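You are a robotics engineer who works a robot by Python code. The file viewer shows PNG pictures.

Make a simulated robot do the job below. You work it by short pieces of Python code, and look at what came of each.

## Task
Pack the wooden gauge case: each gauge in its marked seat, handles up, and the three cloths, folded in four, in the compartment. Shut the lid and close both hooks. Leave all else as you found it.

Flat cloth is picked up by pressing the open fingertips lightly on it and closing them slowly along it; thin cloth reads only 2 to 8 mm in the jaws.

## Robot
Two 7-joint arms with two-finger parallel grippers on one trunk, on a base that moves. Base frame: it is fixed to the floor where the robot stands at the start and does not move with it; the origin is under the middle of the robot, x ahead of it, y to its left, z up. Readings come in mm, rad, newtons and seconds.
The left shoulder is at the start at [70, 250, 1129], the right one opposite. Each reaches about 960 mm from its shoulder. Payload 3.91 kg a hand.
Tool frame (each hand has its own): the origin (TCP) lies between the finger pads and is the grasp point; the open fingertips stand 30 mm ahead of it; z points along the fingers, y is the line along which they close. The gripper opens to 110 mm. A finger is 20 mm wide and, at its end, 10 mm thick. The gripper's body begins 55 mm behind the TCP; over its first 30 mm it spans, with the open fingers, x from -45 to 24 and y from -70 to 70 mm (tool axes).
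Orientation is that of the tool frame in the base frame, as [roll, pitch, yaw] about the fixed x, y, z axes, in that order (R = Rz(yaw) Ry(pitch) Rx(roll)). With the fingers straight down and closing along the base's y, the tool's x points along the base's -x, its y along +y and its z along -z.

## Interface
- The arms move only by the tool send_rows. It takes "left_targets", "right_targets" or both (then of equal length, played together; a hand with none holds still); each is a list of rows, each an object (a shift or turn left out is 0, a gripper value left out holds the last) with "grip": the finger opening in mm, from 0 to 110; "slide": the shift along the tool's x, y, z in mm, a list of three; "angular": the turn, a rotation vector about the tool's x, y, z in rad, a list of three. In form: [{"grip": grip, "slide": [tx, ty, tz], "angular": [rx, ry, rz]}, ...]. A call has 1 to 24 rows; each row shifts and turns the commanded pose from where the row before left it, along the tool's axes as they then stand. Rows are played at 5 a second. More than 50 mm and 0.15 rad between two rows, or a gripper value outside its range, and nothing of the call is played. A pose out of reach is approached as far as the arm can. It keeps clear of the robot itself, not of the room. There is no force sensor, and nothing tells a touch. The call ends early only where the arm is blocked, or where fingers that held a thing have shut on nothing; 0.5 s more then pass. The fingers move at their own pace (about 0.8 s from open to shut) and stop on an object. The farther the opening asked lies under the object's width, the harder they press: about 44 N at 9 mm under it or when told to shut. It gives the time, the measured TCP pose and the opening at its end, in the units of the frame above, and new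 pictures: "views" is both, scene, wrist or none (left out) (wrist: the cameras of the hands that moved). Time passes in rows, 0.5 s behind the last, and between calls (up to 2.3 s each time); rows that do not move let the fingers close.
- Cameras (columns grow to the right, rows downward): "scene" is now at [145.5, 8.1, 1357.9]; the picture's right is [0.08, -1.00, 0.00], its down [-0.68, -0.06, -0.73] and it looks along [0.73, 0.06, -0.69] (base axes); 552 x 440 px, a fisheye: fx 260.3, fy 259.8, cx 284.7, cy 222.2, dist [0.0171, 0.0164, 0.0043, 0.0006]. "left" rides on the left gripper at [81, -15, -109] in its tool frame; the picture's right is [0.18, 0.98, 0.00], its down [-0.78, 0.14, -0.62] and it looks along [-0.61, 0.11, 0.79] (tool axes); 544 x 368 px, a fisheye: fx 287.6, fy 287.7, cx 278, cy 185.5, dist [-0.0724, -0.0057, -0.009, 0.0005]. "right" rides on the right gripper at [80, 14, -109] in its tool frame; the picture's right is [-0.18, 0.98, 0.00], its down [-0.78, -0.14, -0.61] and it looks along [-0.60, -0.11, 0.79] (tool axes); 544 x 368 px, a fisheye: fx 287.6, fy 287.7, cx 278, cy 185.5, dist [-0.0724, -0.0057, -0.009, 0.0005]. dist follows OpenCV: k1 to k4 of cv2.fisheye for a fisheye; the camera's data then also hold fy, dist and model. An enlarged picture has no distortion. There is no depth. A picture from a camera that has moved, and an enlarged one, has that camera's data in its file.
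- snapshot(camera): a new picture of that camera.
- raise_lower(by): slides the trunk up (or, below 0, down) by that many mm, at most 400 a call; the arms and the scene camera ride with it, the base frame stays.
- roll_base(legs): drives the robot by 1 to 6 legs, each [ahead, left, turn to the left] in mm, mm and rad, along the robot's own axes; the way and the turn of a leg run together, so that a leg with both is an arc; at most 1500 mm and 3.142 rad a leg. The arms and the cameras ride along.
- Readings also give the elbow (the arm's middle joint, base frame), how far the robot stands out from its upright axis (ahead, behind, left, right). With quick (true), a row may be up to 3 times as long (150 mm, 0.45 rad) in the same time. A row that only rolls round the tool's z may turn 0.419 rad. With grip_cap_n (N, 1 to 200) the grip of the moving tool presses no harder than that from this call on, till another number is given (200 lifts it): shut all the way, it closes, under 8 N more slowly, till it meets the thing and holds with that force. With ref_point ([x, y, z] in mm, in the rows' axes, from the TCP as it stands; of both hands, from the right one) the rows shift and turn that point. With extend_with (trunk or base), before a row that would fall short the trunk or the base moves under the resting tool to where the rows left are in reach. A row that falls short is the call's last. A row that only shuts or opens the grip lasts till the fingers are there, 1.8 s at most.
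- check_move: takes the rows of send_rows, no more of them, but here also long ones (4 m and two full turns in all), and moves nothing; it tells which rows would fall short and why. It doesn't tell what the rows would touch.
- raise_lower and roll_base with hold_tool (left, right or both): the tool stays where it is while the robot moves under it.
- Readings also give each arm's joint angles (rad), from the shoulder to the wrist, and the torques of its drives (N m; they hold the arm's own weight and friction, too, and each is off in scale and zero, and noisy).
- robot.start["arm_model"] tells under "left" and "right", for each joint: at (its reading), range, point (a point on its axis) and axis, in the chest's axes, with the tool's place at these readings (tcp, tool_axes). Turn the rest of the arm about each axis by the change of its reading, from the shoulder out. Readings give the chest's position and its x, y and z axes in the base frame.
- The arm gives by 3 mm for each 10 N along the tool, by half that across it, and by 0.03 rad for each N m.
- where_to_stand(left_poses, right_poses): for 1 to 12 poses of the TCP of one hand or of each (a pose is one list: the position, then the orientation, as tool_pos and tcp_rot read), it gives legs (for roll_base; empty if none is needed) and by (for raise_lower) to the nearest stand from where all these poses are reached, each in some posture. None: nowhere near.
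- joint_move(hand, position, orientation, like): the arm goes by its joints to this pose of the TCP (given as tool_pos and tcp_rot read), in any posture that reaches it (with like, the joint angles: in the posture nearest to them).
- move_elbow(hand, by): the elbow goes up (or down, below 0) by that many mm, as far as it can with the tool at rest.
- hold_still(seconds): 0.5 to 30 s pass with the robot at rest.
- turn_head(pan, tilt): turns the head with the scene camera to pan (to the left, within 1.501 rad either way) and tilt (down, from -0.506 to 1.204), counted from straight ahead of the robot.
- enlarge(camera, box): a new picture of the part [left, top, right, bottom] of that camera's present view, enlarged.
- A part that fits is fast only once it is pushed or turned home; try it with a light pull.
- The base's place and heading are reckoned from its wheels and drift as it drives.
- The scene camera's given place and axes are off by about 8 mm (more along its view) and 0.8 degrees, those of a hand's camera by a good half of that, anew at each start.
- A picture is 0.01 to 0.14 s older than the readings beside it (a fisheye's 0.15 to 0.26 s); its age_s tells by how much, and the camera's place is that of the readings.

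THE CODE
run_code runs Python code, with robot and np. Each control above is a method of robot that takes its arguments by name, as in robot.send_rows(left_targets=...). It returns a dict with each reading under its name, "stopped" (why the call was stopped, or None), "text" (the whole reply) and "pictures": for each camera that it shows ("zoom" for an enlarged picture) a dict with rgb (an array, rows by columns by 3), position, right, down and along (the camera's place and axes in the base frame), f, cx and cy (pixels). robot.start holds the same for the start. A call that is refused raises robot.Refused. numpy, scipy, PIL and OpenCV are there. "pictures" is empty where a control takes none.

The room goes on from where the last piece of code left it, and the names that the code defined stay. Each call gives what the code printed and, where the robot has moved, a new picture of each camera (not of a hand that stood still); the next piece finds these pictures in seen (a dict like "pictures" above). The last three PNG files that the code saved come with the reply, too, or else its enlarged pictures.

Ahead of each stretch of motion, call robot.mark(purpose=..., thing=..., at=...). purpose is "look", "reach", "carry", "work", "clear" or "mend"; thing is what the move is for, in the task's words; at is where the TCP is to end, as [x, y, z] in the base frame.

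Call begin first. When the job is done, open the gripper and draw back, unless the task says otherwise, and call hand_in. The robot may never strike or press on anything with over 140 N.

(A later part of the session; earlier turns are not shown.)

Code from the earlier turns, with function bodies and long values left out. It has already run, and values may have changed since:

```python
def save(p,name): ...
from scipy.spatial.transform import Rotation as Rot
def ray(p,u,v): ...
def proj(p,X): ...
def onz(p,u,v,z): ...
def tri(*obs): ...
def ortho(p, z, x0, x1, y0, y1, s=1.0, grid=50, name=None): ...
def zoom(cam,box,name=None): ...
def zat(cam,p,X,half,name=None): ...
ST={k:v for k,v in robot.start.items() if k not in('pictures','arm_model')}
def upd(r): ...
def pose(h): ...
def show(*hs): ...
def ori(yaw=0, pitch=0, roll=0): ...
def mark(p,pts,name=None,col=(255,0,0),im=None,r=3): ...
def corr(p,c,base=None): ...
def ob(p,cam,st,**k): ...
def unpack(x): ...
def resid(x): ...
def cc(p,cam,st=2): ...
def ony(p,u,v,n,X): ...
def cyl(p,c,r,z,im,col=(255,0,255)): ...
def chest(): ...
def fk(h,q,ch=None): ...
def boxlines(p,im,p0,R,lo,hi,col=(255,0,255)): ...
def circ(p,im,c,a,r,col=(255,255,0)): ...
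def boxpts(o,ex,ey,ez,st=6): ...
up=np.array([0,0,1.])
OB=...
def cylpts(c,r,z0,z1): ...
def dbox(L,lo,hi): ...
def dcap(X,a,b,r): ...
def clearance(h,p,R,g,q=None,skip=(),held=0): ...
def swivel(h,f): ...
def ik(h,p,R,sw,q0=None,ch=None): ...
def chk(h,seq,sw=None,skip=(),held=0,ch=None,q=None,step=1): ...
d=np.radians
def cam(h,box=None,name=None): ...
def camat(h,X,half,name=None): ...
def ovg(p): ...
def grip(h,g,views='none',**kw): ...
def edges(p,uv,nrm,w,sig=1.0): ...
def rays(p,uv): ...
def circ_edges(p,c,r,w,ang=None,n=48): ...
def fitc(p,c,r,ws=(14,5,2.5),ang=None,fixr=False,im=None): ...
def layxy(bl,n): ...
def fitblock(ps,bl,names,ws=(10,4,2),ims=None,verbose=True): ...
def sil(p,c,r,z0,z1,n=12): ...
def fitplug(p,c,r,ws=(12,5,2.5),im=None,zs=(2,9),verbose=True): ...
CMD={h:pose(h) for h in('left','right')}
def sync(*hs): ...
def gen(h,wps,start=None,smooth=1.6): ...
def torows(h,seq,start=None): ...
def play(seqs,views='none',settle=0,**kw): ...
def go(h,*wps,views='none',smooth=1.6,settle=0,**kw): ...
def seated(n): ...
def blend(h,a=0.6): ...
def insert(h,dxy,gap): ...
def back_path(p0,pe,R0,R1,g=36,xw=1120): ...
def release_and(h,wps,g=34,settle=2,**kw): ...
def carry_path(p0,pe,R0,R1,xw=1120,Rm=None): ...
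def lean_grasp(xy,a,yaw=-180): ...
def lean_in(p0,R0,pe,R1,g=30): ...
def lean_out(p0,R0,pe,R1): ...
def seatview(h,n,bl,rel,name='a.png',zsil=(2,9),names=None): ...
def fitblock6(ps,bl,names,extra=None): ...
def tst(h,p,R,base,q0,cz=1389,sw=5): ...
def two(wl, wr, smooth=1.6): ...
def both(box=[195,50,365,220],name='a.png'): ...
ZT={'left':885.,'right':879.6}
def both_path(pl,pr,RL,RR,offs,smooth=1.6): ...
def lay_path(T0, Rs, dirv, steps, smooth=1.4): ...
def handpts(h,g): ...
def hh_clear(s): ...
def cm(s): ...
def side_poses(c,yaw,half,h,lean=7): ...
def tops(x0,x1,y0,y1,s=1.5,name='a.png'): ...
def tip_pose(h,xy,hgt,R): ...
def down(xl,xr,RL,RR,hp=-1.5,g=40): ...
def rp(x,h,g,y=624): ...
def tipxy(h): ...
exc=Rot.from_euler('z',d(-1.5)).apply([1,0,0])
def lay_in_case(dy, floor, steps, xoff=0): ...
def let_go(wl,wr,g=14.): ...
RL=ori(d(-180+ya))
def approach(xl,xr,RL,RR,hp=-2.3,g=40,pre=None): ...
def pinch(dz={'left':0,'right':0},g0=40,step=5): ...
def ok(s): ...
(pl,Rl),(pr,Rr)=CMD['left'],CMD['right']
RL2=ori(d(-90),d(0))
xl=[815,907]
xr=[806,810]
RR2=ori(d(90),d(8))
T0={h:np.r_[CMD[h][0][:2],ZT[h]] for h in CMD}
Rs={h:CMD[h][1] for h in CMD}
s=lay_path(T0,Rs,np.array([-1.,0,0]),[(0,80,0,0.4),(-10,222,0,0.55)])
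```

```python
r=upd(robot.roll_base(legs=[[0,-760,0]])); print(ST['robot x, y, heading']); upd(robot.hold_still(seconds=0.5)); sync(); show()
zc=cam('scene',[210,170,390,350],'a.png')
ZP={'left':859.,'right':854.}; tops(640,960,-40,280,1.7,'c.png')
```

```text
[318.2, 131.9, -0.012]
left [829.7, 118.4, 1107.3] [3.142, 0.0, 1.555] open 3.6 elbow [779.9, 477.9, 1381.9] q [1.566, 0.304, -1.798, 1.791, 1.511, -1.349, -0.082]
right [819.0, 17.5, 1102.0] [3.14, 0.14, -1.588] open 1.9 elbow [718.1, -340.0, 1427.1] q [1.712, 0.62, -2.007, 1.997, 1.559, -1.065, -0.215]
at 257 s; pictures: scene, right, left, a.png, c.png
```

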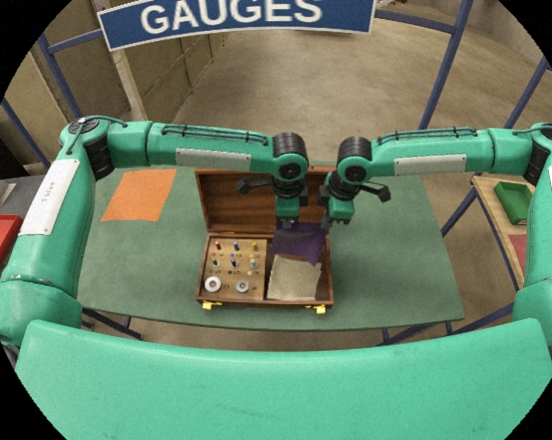

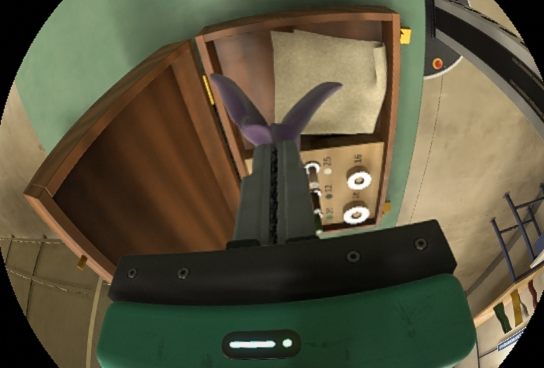

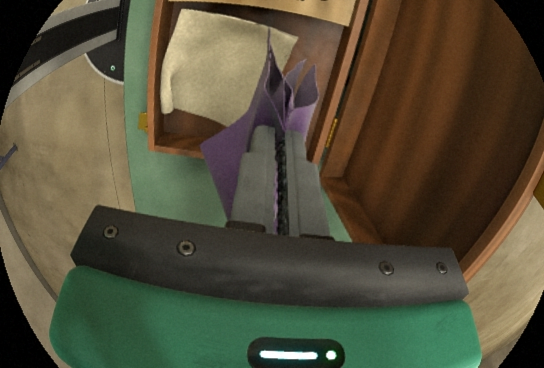

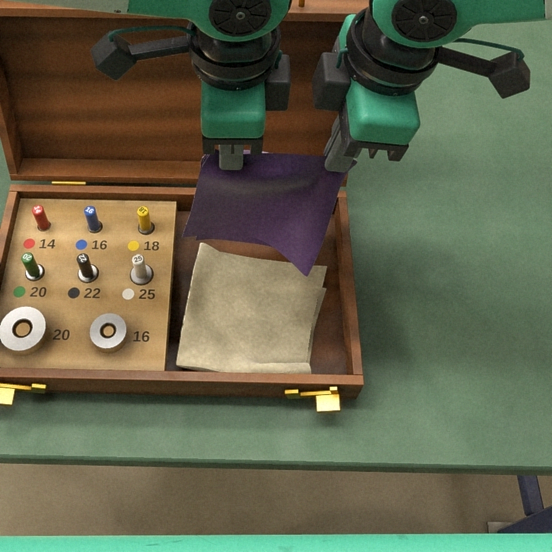

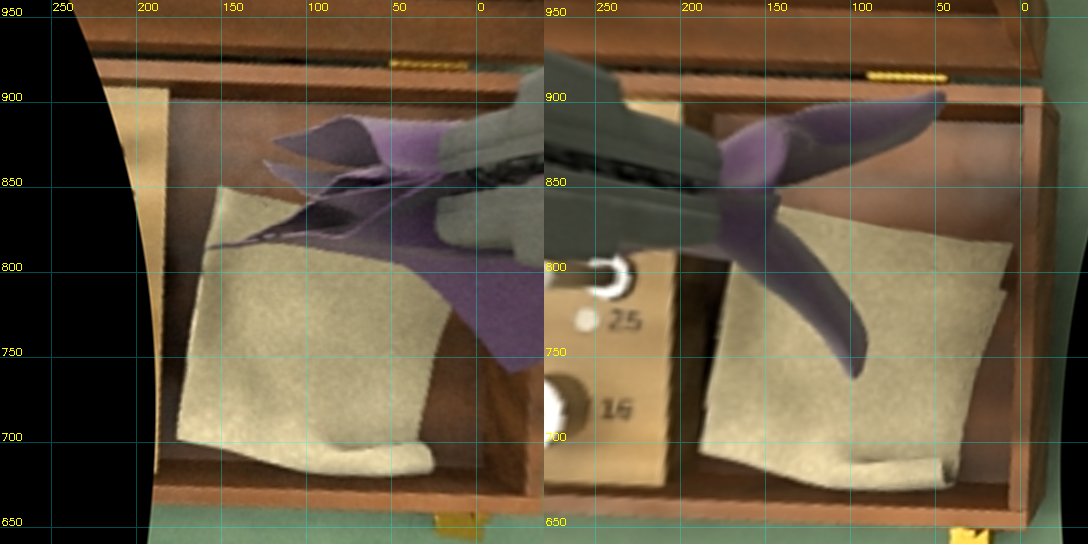

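```python
l_=cam('left'); r_=cam('right')
print('near left',tri((zc,183,236),(l_,268,29)),'near right',tri((zc,306,276),(r_,342,85),(l_,201,145)))
x0=tipxy('left')[0]; Rs={h:CMD[h][1] for h in CMD}; FL=14
T0={h:np.r_[tipxy(h)[:2]+[0,16],ZT[h]-30+FL]-30*Rs[h].apply([0,0,1]) for h in CMD}
s=lay_path(T0,Rs,-exc,[(x0-908,160,26,0.45)])
for h in s: print(h,min(clearance(h,p,R,8) [0] for p,R,g in s[h]))
print(hh_clear(s))
if ok(s): play(s,settle=4); both([150,0,430,230]); zc=cam('scene',[250,170,370,290],'b.png')
```

```text
near left (array([814.135, 166.807, 954.696]), array([0.6, 0.6])) near right (array([761.909,  41.859, 961.766]), array([1.3, 3.9, 2.8]))
left (20.2, 'lid', 'fing')
right (25.6, 'lid', 'fing')
[20, 19, 19, 19, 19, 20, 20, 20, 20]
left rows 13 at [894.6, 133.1, 1055.5] err [-0.2  0.4 -0.5] [ 0.002 -0.002 -0.001] open 3.6 sw 13 q [1.527, 0.304, -1.953, 1.81, 0.937, -1.218, 0.14]
right rows 13 at [884.0, 32.0, 1051.0] err [-0.3  0.2  0.7] [0.002 0.004 0.003] open 1.9 sw 19 q [1.607, 0.546, -2.086, 1.967, 0.867, -0.969, 0.129]
at 260 s; pictures: scene, right, left, a.png, b.png
```

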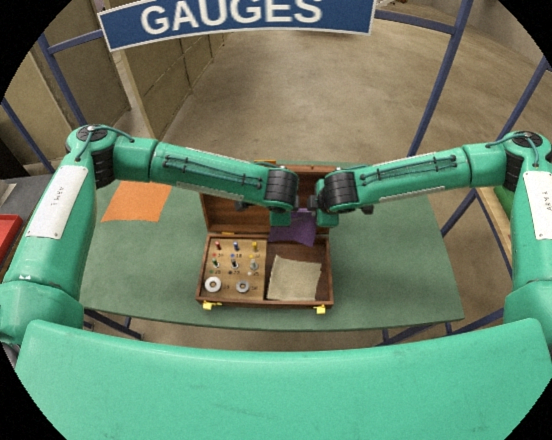

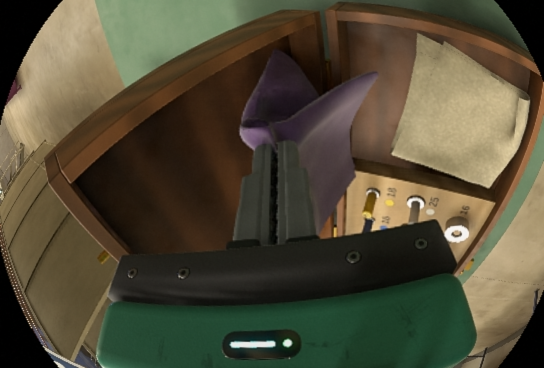

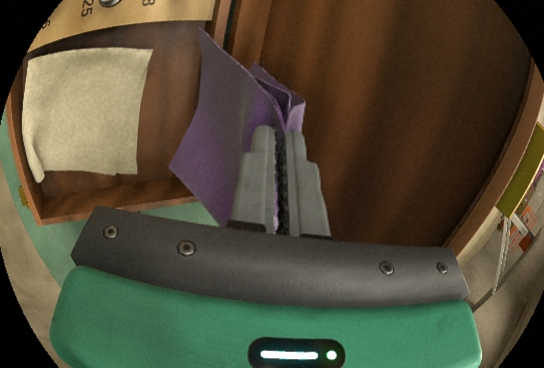

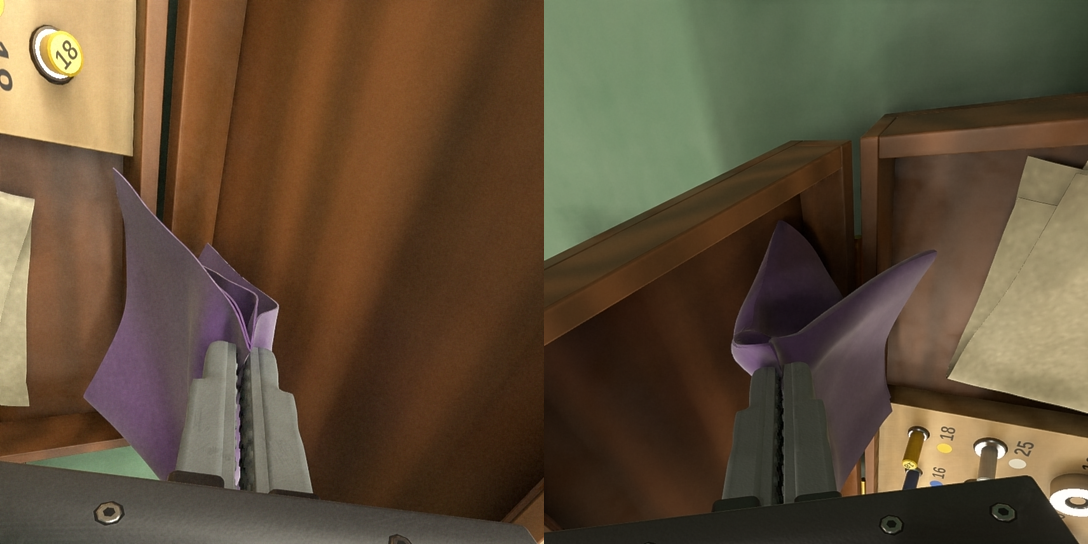

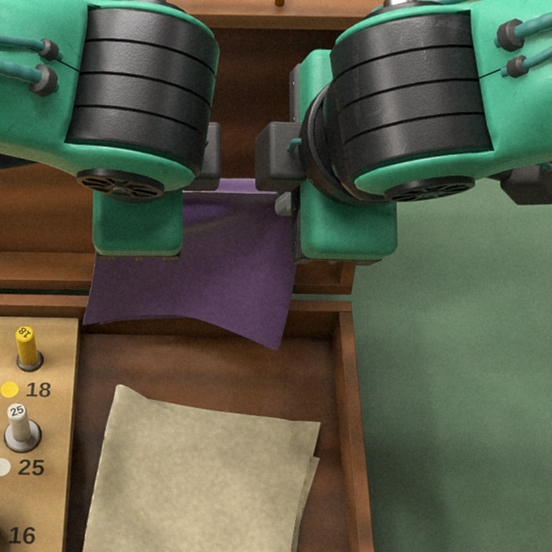

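```python
l_=cam('left'); r_=cam('right')
print('near left',tri((zc,83,324),(l_,199,27)),'near right',tri((zc,277,350),(r_,377,73),(l_,169,166)))
print(tipxy('left'),tipxy('right'))
```

```text
near left (array([890.199, 176.181, 892.557]), array([0.2, 0.2])) near right (array([860.707,  36.694, 900.865]), array([1.4, 4.2, 3.5]))
[ 907.973  132.35  1029.   ] [ 897.31    35.637 1023.6  ]
at 260 s; pictures: none, as the robot has not moved
```

```python
s=lay_path(T0,Rs,-exc,[(x0-906,120,26,0.35),(x0-820,62,24,0.4),(x0-736,11,22,0.35)])
for h in s: print(h,min(clearance(h,p,R,8) [0] for p,R,g in s[h]))
if ok(s): play(s,settle=3); both([100,0,440,230])
```

```text
left (13.4, 'lid', 'fing')
right (9.3, 'case', 'fing')
left rows 19 at [723.9, 137.3, 907.5] err [-0.9  0.2 -0.3] [ 0.001 -0.002  0.001] open 3.6 sw 6 q [1.225, 0.239, -2.131, 1.953, 0.592, -1.316, 0.492]
right rows 19 at [713.5, 36.4, 902.5] err [-0.7  0.2  0.3] [ 0.002  0.    -0.003] open 1.9 sw 11 q [1.22, 0.511, -2.196, 2.093, 0.382, -1.133, 0.475]
at 264 s; pictures: scene, right, left, a.png
```

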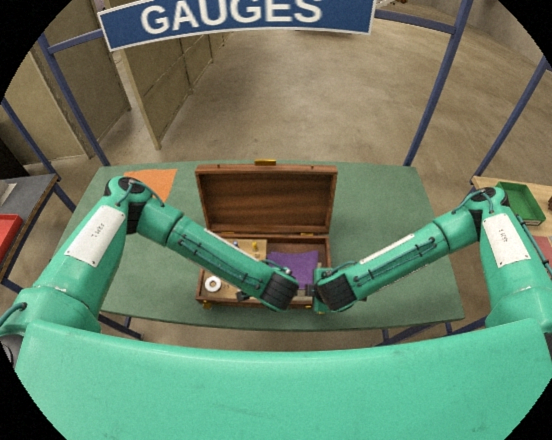

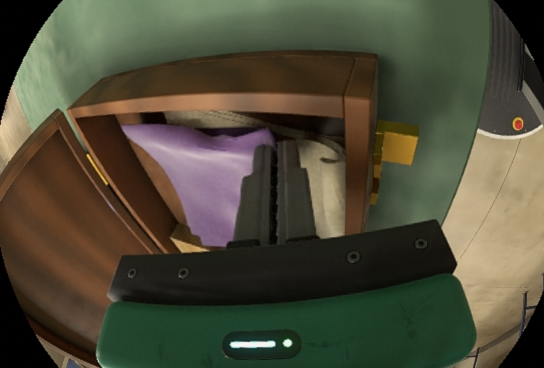

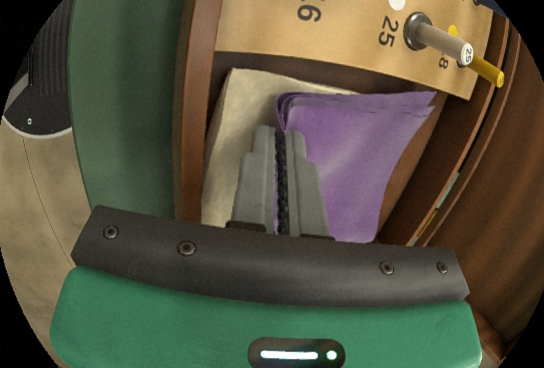

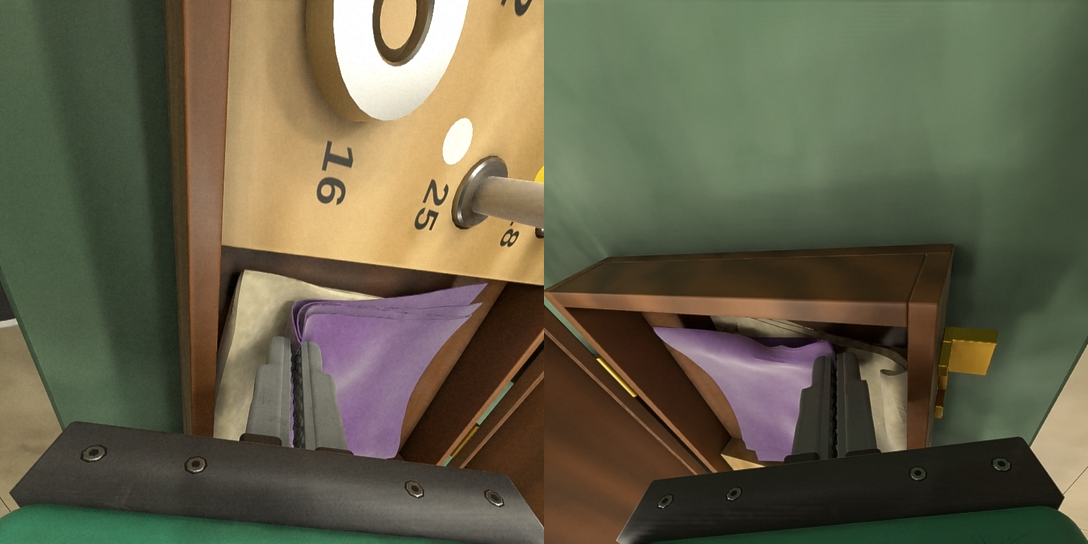

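```python
zt=cam('left',[0,0,110,300],'b.png')
robot.mark(purpose='clear',thing='purple cloth',at=[700,45,1040])
(pl,Rl),(pr,Rr)=CMD['left'],CMD['right']
o1=np.array([-10,0,20.]); o2=np.array([-32,0,44.])
s=let_go([(pl+o1,Rl,None,0.4),(pl+o2,Rl,None,0.5),([735,200,1000],ori(d(-115)),30),([820,200,1040],ori(d(-175)),40)],[(pr+o1,Rr,None,0.4),(pr+o2,Rr,None,0.5),([685,30,1000],ori(d(65)),30),([700,50,1040],ori(d(5)),40)])
print(hh_clear(s))
for h in s: print(h,[clearance(h,p,R,g)[0][0] for p,R,g in s[h]][:6])
if ok(s): play(s,settle=2); ZP={'left':866.,'right':861.}; tops(640,960,-40,280,1.7,'c.png'); zr=cam('right',[200,60,400,240],'a.png')
```

```text
[20, 20, 20, 20, 29, 43, 55, 67, 74, 75, 75, 74, 68, 62, 54, 49, 48]
left [15.8, 15.3, 17.0, 14.5, 25.1, 37.1]
right [6.3, 5.8, 8.7, 4.6, 19.1, 32.4]
left rows 19 at [819.6, 201.2, 1040.2] err [-0.4  1.2  0.2] [ 0.002 -0.006  0.004] open 40.1 sw 22 q [1.658, 0.412, -2.105, 1.887, 1.478, -1.073, -1.564]
right rows 19 at [699.8, 50.7, 1040.2] err [-0.2  0.7  0.2] [-0.004  0.001  0.   ] open 39.8 sw -3 q [1.272, 0.552, -1.751, 2.199, 1.162, -1.459, 1.6]
at 269 s; pictures: scene, right, left, b.png, c.png, a.png
```

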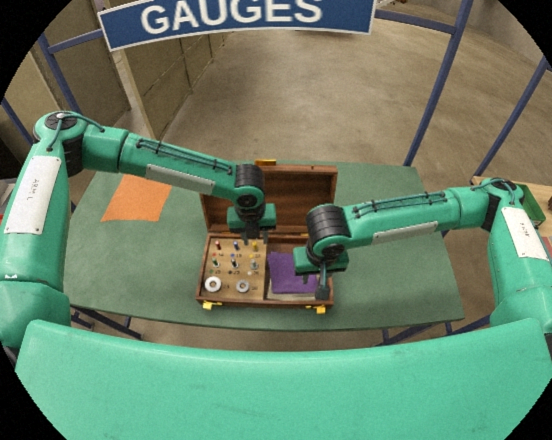

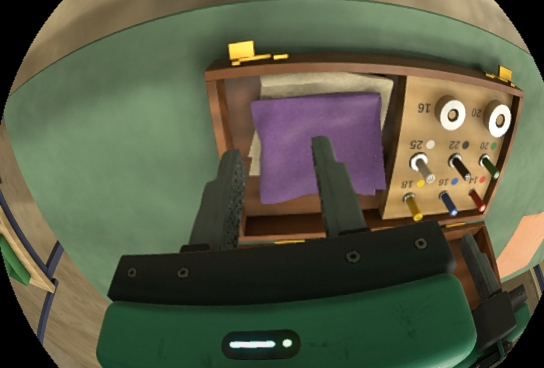

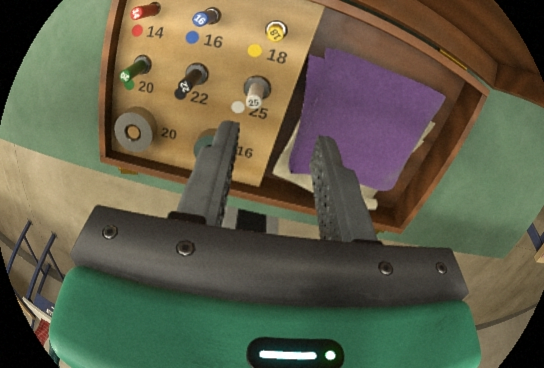

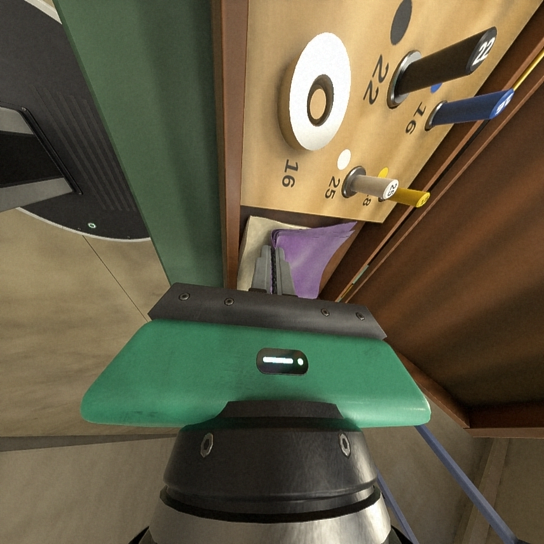

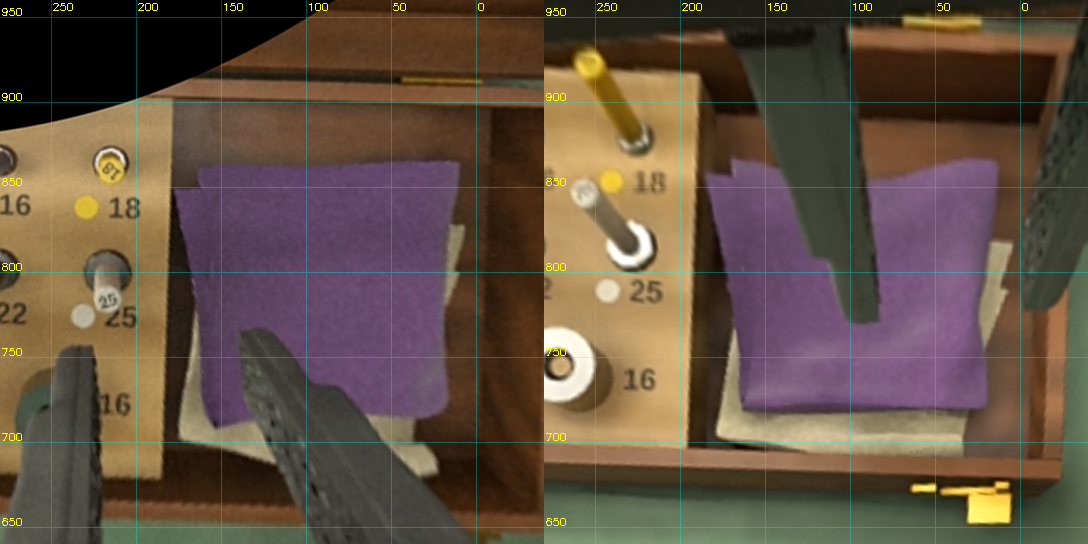

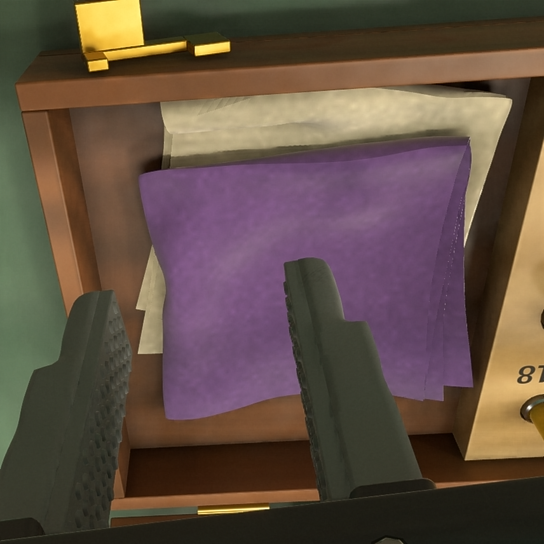

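```python
robot.mark(purpose='reach',thing='orange cloth',at=[1028,770,880])
r=upd(robot.roll_base(legs=[[0,295,0],[255,280,0]])); print(ST['robot x, y, heading']); upd(robot.hold_still(seconds=0.5)); sync(); show()
ZP={'left':850.,'right':843.5}
tops(960,1340,580,960,1.45,'a.png')
zc=cam('scene',[180,150,370,340]); ortho(zc,849,960,1340,580,960,1.45,50,'b.png');
```

```text
[588.3, 717.6, -0.008]
left [1087.1, 789.0, 1039.6] [3.142, -0.003, 0.094] open 40.1 elbow [1032.0, 1110.0, 1411.2] q [1.656, 0.414, -2.105, 1.885, 1.478, -1.072, -1.566]
right [968.0, 638.4, 1040.3] [-3.138, -0.002, -3.051] open 39.8 elbow [988.0, 273.1, 1282.1] q [1.272, 0.552, -1.752, 2.199, 1.162, -1.459, 1.599]
at 274 s; pictures: scene, right, left, a.png, b.png
```

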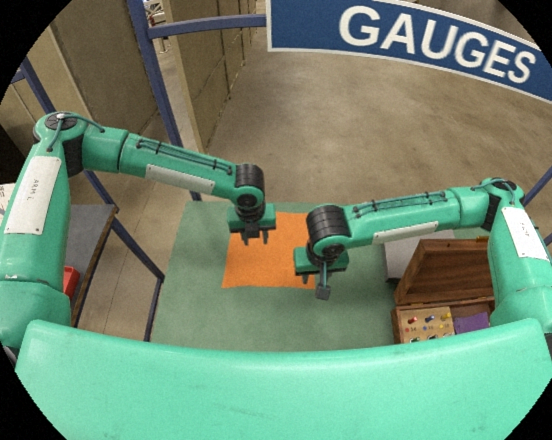

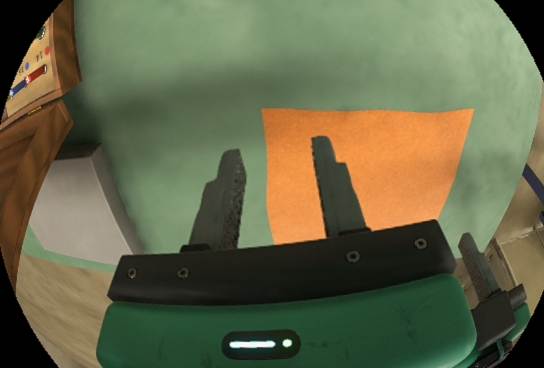

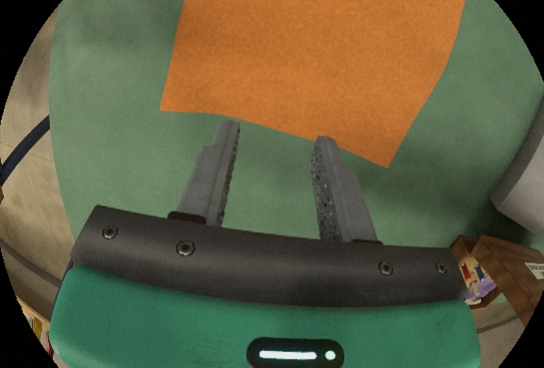

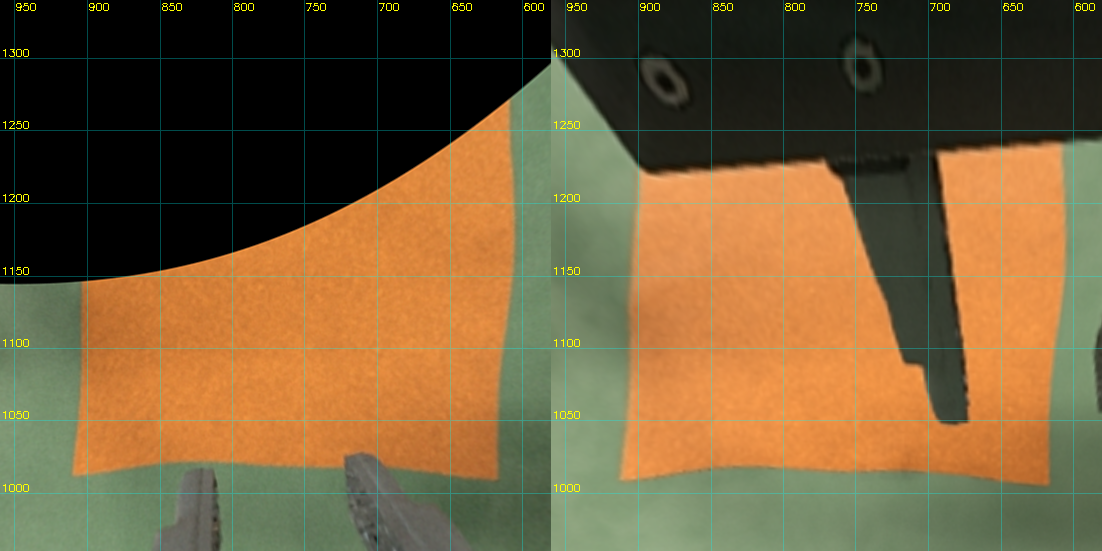

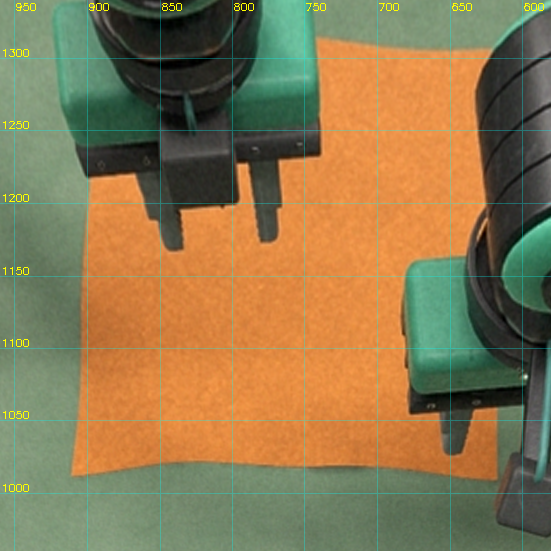

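```python
OB0={k:v.copy() for k,v in OB.items()}
def shiftOB(v):
    for k in OB0: OB[k]=OB0[k]+v
zc2=cam('scene',[385,290,475,380]); bs=fitblock([zc2],[873,337,886.7,-0.025],['d14','d16','d18','d20','d22'],ws=(25,10,4,2))
print(onz(cam('right'),41,95,901))
shiftOB([10,-8,0])
ya=-1.3; RL=ori(d(-180+ya)); RRr=ori(d(ya)); xl=[1293,755]; xr=[1036,761]
s=approach(xl,xr,RL,RRr); print(hh_clear(s)); print(ok(s))
for sw in(-8,0,15): chk('right',s['right'],sw=d(sw))
for p in ([930,640,1035],[930,800,888],[1050,700,880]):
    for sw in(-8,0,15):
        q,e=ik('right',np.array(p,float),RRr,d(sw)); print(p,sw,clearance('right',np.array(p,float),RRr,40,q)[0],fk('right',q)[2][3].round())
```

```text
block [871.763 343.366 887.997  -0.035] inliers 0.72 208
[902.541 348.175 901.   ]
[50, 68, 91, 108, 130, 148, 153, 153, 153, 153, 153]
True
min [((16.5, 'lid', 'upper'), 10, np.float64(0.0)), ((17.0, 'lid', 'upper'), 9, np.float64(0.0)), ((18.5, 'lid', 'upper'), 8, np.float64(0.0))] max ikerr 0.0 q [ 1.05  0.18 -1.81  1.57  1.04 -1.27  1.55]
min [((51.2, 'lid', 'upper'), 10, np.float64(0.0)), ((51.8, 'lid', 'upper'), 9, np.float64(0.0)), ((53.5, 'lid', 'upper'), 8, np.float64(0.0))] max ikerr 0.0 q [ 1.15  0.15 -1.93  1.57  1.12 -1.18  1.6 ]
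min [((117.8, 'lid', 'upper'), 10, np.float64(0.0)), ((118.6, 'lid', 'upper'), 9, np.float64(0.0)), ((120.6, 'lid', 'upper'), 8, np.float64(0.0))] max ikerr 0.0 q [ 1.31  0.08 -2.14  1.57  1.26 -1.01  1.68]
[930, 640, 1035] -8 (60.1, 'lid', 'upper') [ 979.  274. 1251.]
[930, 640, 1035] 0 (98.7, 'lid', 'upper') [ 999.  283. 1294.]
[930, 640, 1035] 15 (155.6, 'lid', 'fore') [1026.  314. 1373.]
[930, 800, 888] -8 (44.6, 'lid', 'upper') [1004.  455. 1190.]
[930, 800, 888] 0 (81.2, 'lid', 'upper') [1021.  471. 1222.]
[930, 800, 888] 15 (152.6, 'lid', 'upper') [1040.  510. 1281.]
[1050, 700, 880] -8 (5.5, 'lid', 'upper') [ 984.  353. 1188.]
[1050, 700, 880] 0 (34.9, 'lid', 'upper') [1004.  362. 1219.]
[1050, 700, 880] 15 (97.9, 'lid', 'fore') [1033.  390. 1276.]
at 274 s; pictures: scene, 404_zoom.png
```

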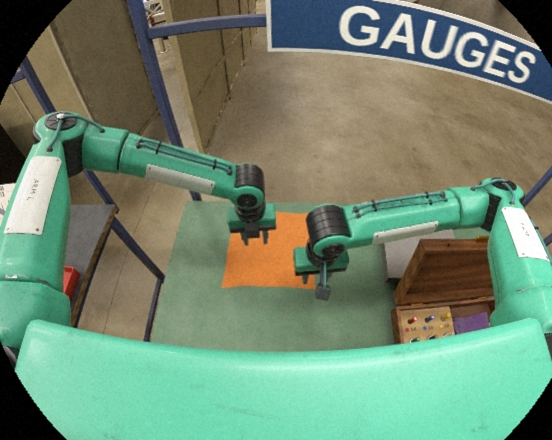

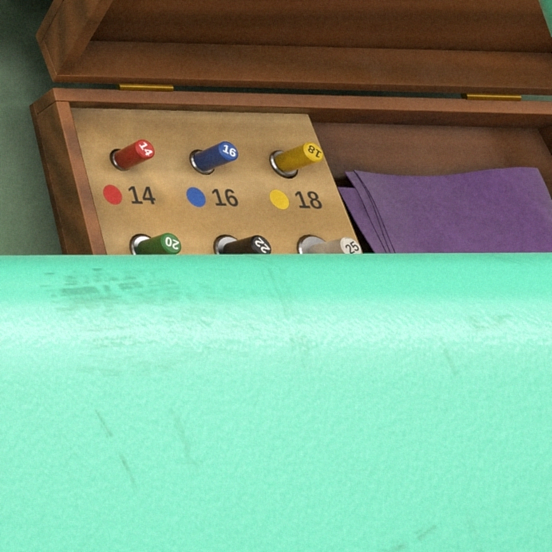

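```python
upd(robot.move_elbow(hand='right',by=70)); sync('right'); show('right')
s=approach(xl,xr,RL,RRr,hp=-2.0)
if ok(s): play(s,settle=1); print(clearance('right',*pose('right'),40,ST['right_joint angles'])[:1])
```

```text
right [968.5, 638.1, 1040.4] [-3.138, 0.0, -3.052] open 39.8 elbow [1011.9, 289.8, 1348.1] q [1.478, 0.497, -1.965, 2.199, 1.232, -1.278, 1.674]
left rows 12 at [1293.4, 753.9, 885.6] err [ 0.4 -1.1  2.6] [-0.002  0.     0.002] open 40.1 sw 18 q [1.262, 0.024, -2.0, 0.719, 1.688, -1.051, -2.424]
right rows 12 at [1034.5, 761.9, 879.6] err [-1.5  0.9  2. ] [-0.004  0.     0.004] open 39.8 sw 4 q [1.194, 0.133, -1.986, 1.569, 1.154, -1.14, 1.621]
[(70.7, 'lid', 'upper')]
at 277 s; pictures: scene, right, left
```

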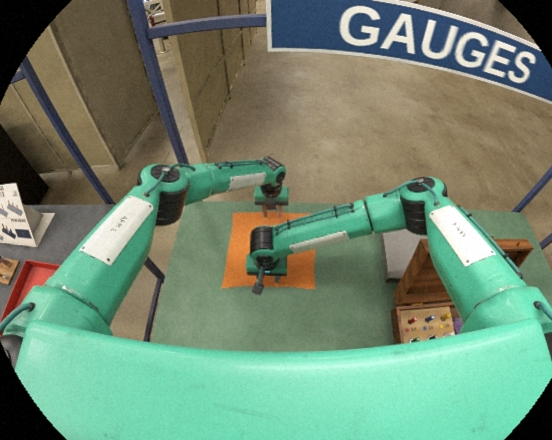

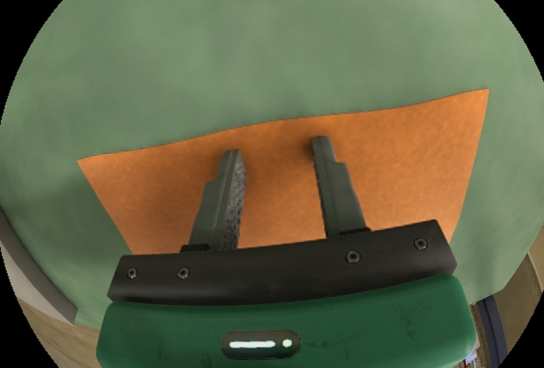

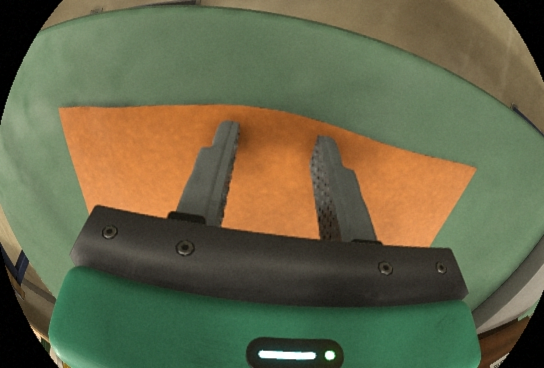

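```python
robot.mark(purpose='work',thing='orange cloth',at=[1035,762,880])
pinch()
T0={h:np.r_[CMD[h][0][:2],ZT[h]] for h in CMD}; Rs={h:CMD[h][1] for h in CMD}
ey=Rot.from_euler('z',d(ya)).apply([0,1,0]); ex=np.cross(ey,up)
def lay2(T0,Rs,dirv,side,steps,smooth=1.4):
    ax=np.cross(up,dirv); W={}
    for h in('left','right'):
        W[h]=[]
        for al,sd,hg,ln,sp in steps:
            R=Rot.from_rotvec(ax*d(ln))*Rs[h]; tip=T0[h]+30*Rs[h].apply([0,0,1])+dirv*al+side*sd+up*hg
            W[h].append((tip-30*R.apply([0,0,1]),R,None,sp))
    return two(W['left'],W['right'],smooth)
s=lay2(T0,Rs,ey,ex,[(-5,-3,90,0,0.55),(-45,-30,155,0,0.5),(-112,-80,155,0,0.55),(-111,-80,150,0,0.08),(-98,-80,125,0,0.45),(-15,-80,62,10,0.5),(62,-80,10,20,0.45)])
print(len(s['left']),ok(s)); chk('right',s['right'],sw=d(0),step=2)
print(robot.check_move(left_targets=torows('left',s['left'][-1:]),right_targets=torows('right',s['right'][-1:]))['text'])
both([100,30,440,230])
```

```text
left rows 8 at [1293.2, 754.6, 885.3] err [ 0.2 -0.4  2.4] [-0.002 -0.004 -0.   ] open 1.9 sw 18 q [1.264, 0.028, -2.0, 0.728, 1.681, -1.047, -2.419]
right rows 8 at [1034.8, 761.7, 879.6] err [-1.2  0.7  2.1] [-0.     0.005  0.005] open 1.9 sw 4 q [1.192, 0.136, -1.984, 1.569, 1.159, -1.138, 1.614]
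24 True
min [((65.3, 'lid', 'upper'), 1, np.float64(0.0)), ((82.0, 'lid', 'upper'), 15, np.float64(0.0)), ((82.2, 'lid', 'upper'), 13, np.float64(0.0))] max ikerr 0.0 q [ 1.14 -0.21 -2.02  1.4   1.26 -1.51  1.78]
every row is in reach
at 290 s; pictures: scene, right, left, a.png
```

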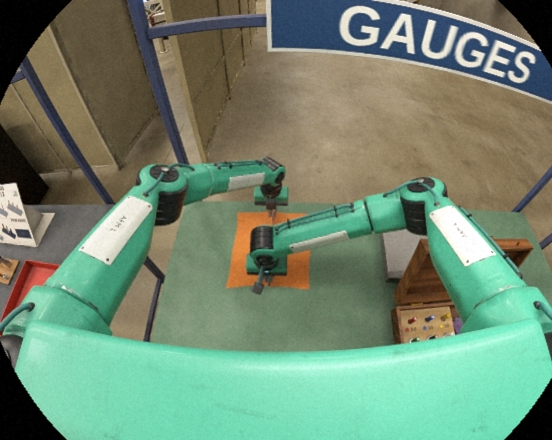

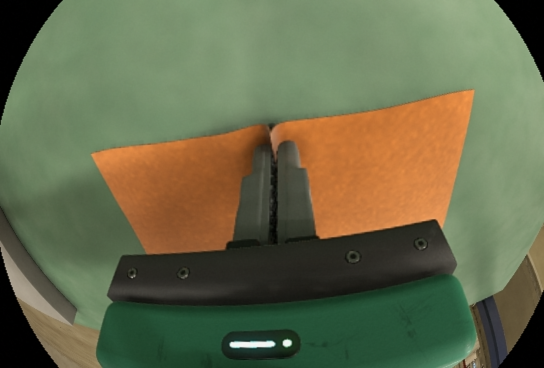

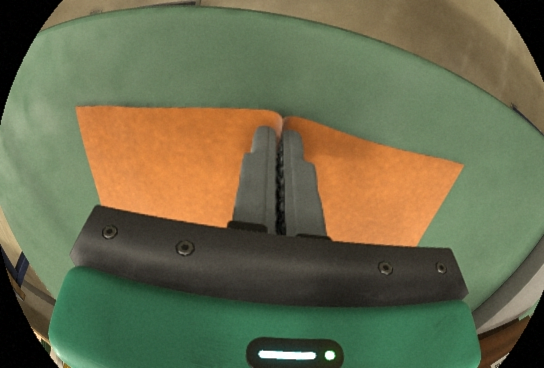

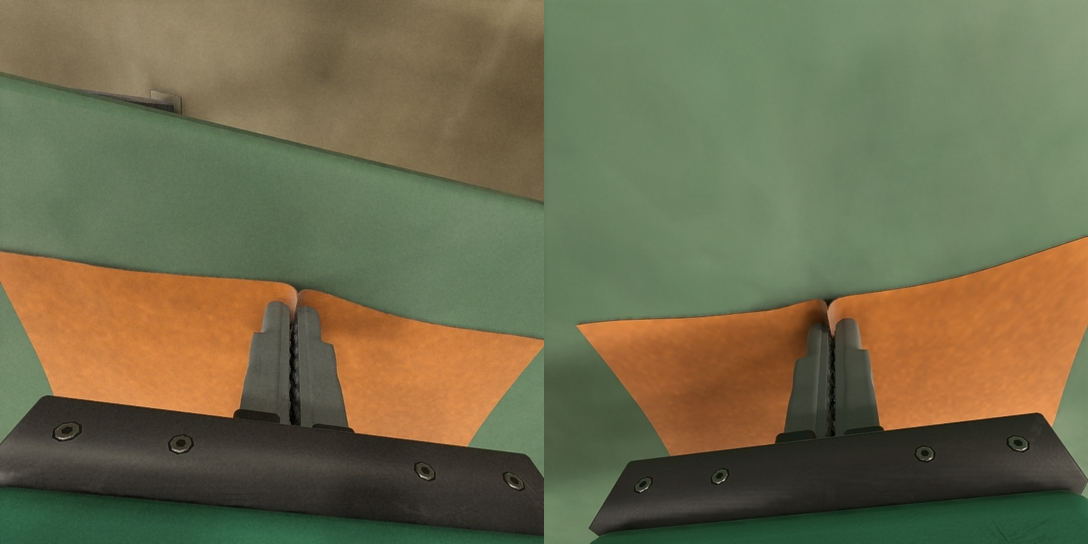

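```python
play(s,settle=0); upd(robot.hold_still(seconds=0.5)); both([100,30,440,230])
```

```text
left rows 24 at [1214.3, 828.8, 894.2] err [-0.4 -0.3  1. ] [-0.005  0.002 -0.001] open 1.9 sw 15 q [1.262, 0.473, -1.929, 1.288, 1.731, -0.768, -2.45]
right rows 24 at [957.2, 835.2, 888.1] err [-0.5  0.1  0.3] [ 0.001 -0.     0.   ] open 1.9 sw 1 q [1.154, -0.209, -2.04, 1.403, 1.274, -1.499, 1.787]
at 296 s; pictures: scene, right, left, a.png
```

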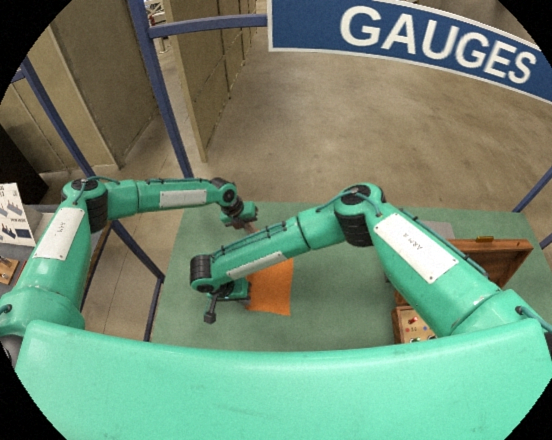

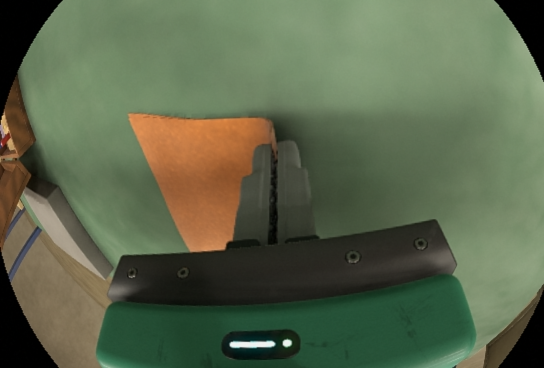

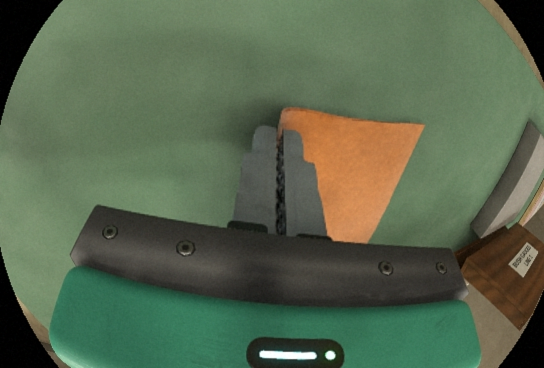

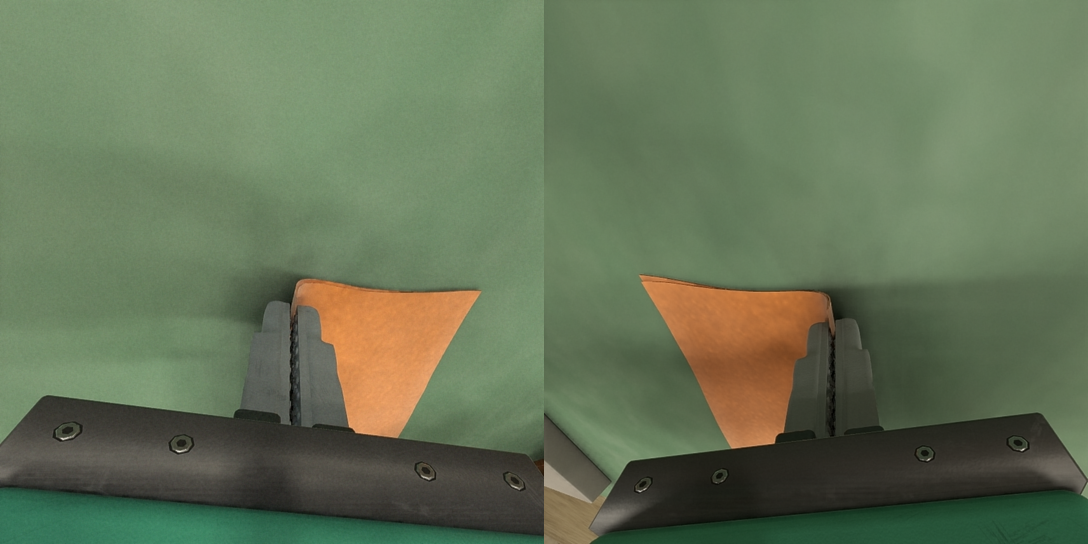

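```python
robot.mark(purpose='reach',thing='orange cloth',at=[1085,765,885])
(pl,Rl),(pr,Rr)=CMD['left'],CMD['right']
RL2=ori(d(ya-90),d(6)); RR2=ori(d(ya+90),d(1.5))
s=let_go([(pl+ey*16+up*22,Rl,16,0.45),([1185,850,965],ori(d(-150),0,d(5)),30),(tip_pose('left',[1090,816],55,RL2),RL2,40)],
         [(pr+ey*16+up*22,Rr,16,0.45),([975,745,965],ori(d(35)),30),(tip_pose('right',[1080,716],55,RR2),RR2,40)],16.)
print(hh_clear(s)); chk('right',s['right'],sw=d(0),step=2)
if ok(s):
    play(s,settle=3); ZP={'left':851.,'right':845}; tops(900,1270,630,900,2.0)
    zc=cam('scene',[200,200,330,330]); ortho(zc,850,900,1270,630,900,2,50,'b.png')
    print(clearance('right',*pose('right'),40,ST['right_joint angles'])[:1])
```

```text
[153, 153, 152, 146, 139, 134, 131, 129, 120, 102, 84, 64, 48, 35, 27, 23, 23]
min [((63.2, 'lid', 'upper'), 16, np.float64(0.0)), ((65.9, 'lid', 'upper'), 14, np.float64(0.0)), ((71.8, 'lid', 'upper'), 12, np.float64(0.0))] max ikerr 0.0 q [ 1.21  0.3  -1.82  1.66  1.18 -1.23 -0.09]
left rows 20 at [1089.8, 818.3, 940.5] err [-0.3 -0.8  0.7] [ 0.002  0.002 -0.002] open 39.3 sw 17 q [1.412, 0.511, -2.073, 1.784, 1.3, -0.944, -0.215]
right rows 20 at [1080.4, 714.9, 934.6] err [ 0.4 -0.3  0. ] [-0.003  0.004  0.001] open 38.8 sw 18 q [1.422, 0.216, -2.1, 1.651, 1.353, -1.007, -0.021]
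[(143.8, 'lid', 'fore')]
at 300 s; pictures: scene, right, left, a.png, b.png
```

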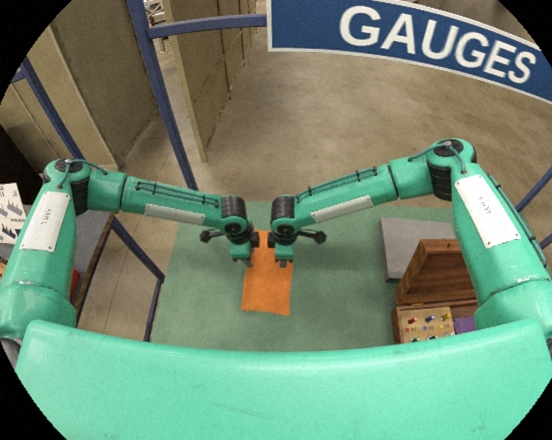

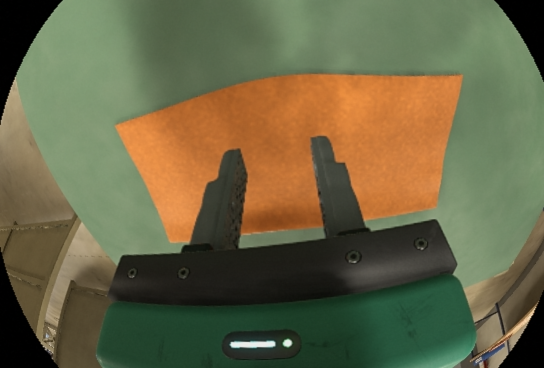

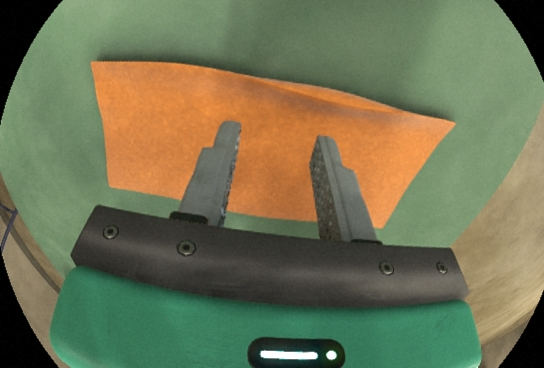

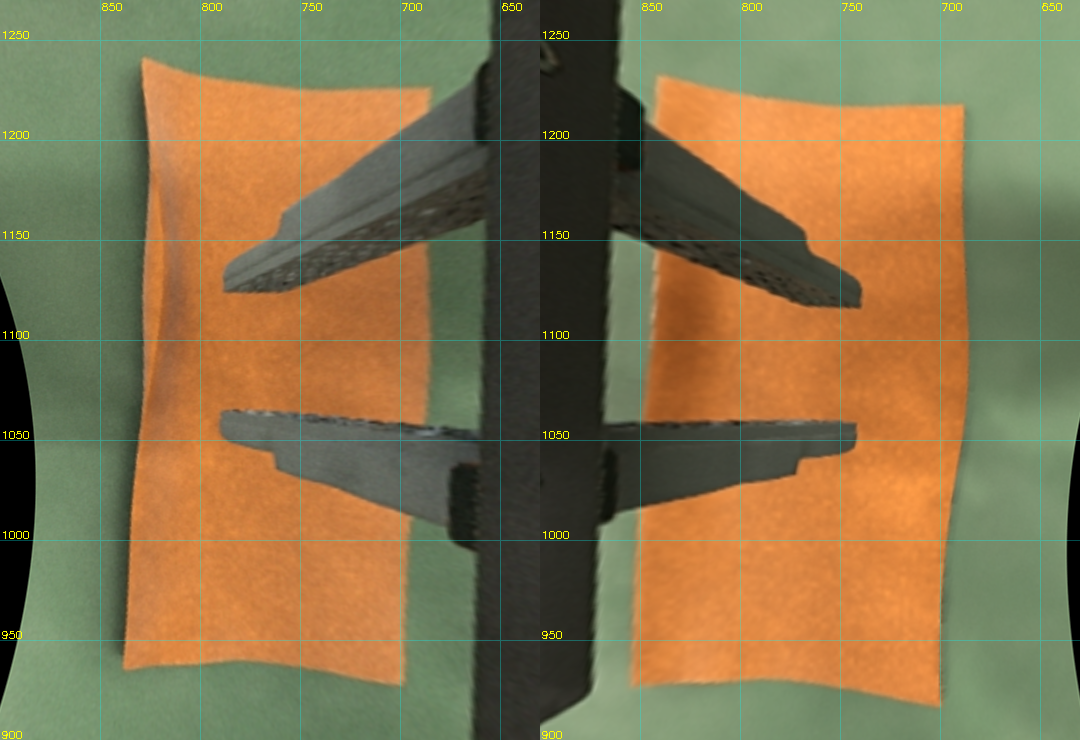

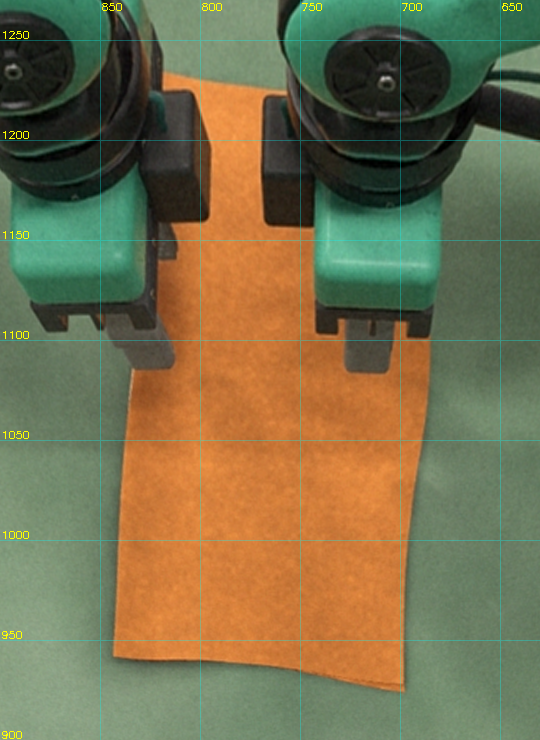

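```python
blend('left');blend('right'); ya=-2.2
xl=[1084,813.5]; xr=[1071,714]; RL2=ori(d(ya-90),d(5.5)); RR2=ori(d(ya+90),d(0.5))
s=two([(tip_pose('left',xl,20,RL2),RL2,40,0.6),(tip_pose('left',xl,7,RL2),RL2,40,0.3),(tip_pose('left',xl,-1.8,RL2),RL2,40,0.1)],[(tip_pose('right',xr,20,RR2),RR2,40,0.6),(tip_pose('right',xr,7,RR2),RR2,40,0.3),(tip_pose('right',xr,-2.8,RR2),RR2,40,0.1)],1.0)
print(hh_clear(s))
if ok(s):
    play(s,settle=0)
    robot.mark(purpose='work',thing='orange cloth',at=[1078,764,885])
    pinch(step=4); both(); zc=cam('scene',[215,210,315,330],'b.png')
```

```text
[22, 20, 20, 20, 20, 20]
left rows 6 at [1084.6, 815.9, 885.5] err [ 0.5 -0.5  2.4] [-0.007 -0.001  0.004] open 39.3 sw 18 q [1.323, 0.466, -2.107, 1.686, 1.241, -0.874, -0.222]
right rows 6 at [1070.5, 714.4, 879.8] err [-0.5  0.7  3. ] [-0.002 -0.002  0.002] open 38.8 sw 18 q [1.337, 0.175, -2.15, 1.566, 1.288, -0.96, 0.009]
left rows 10 at [1084.3, 815.1, 885.8] err [ 0.2 -1.3  2.9] [-0.005 -0.007  0.002] open 4.8 sw 18 q [1.323, 0.466, -2.107, 1.689, 1.229, -0.876, -0.213]
right rows 10 at [1070.2, 714.6, 879.9] err [-0.8  0.9  3.3] [ 0.    -0.002  0.002] open 1.9 sw 18 q [1.335, 0.175, -2.149, 1.566, 1.286, -0.96, 0.01]
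at 315 s; pictures: scene, right, left, a.png, b.png
```

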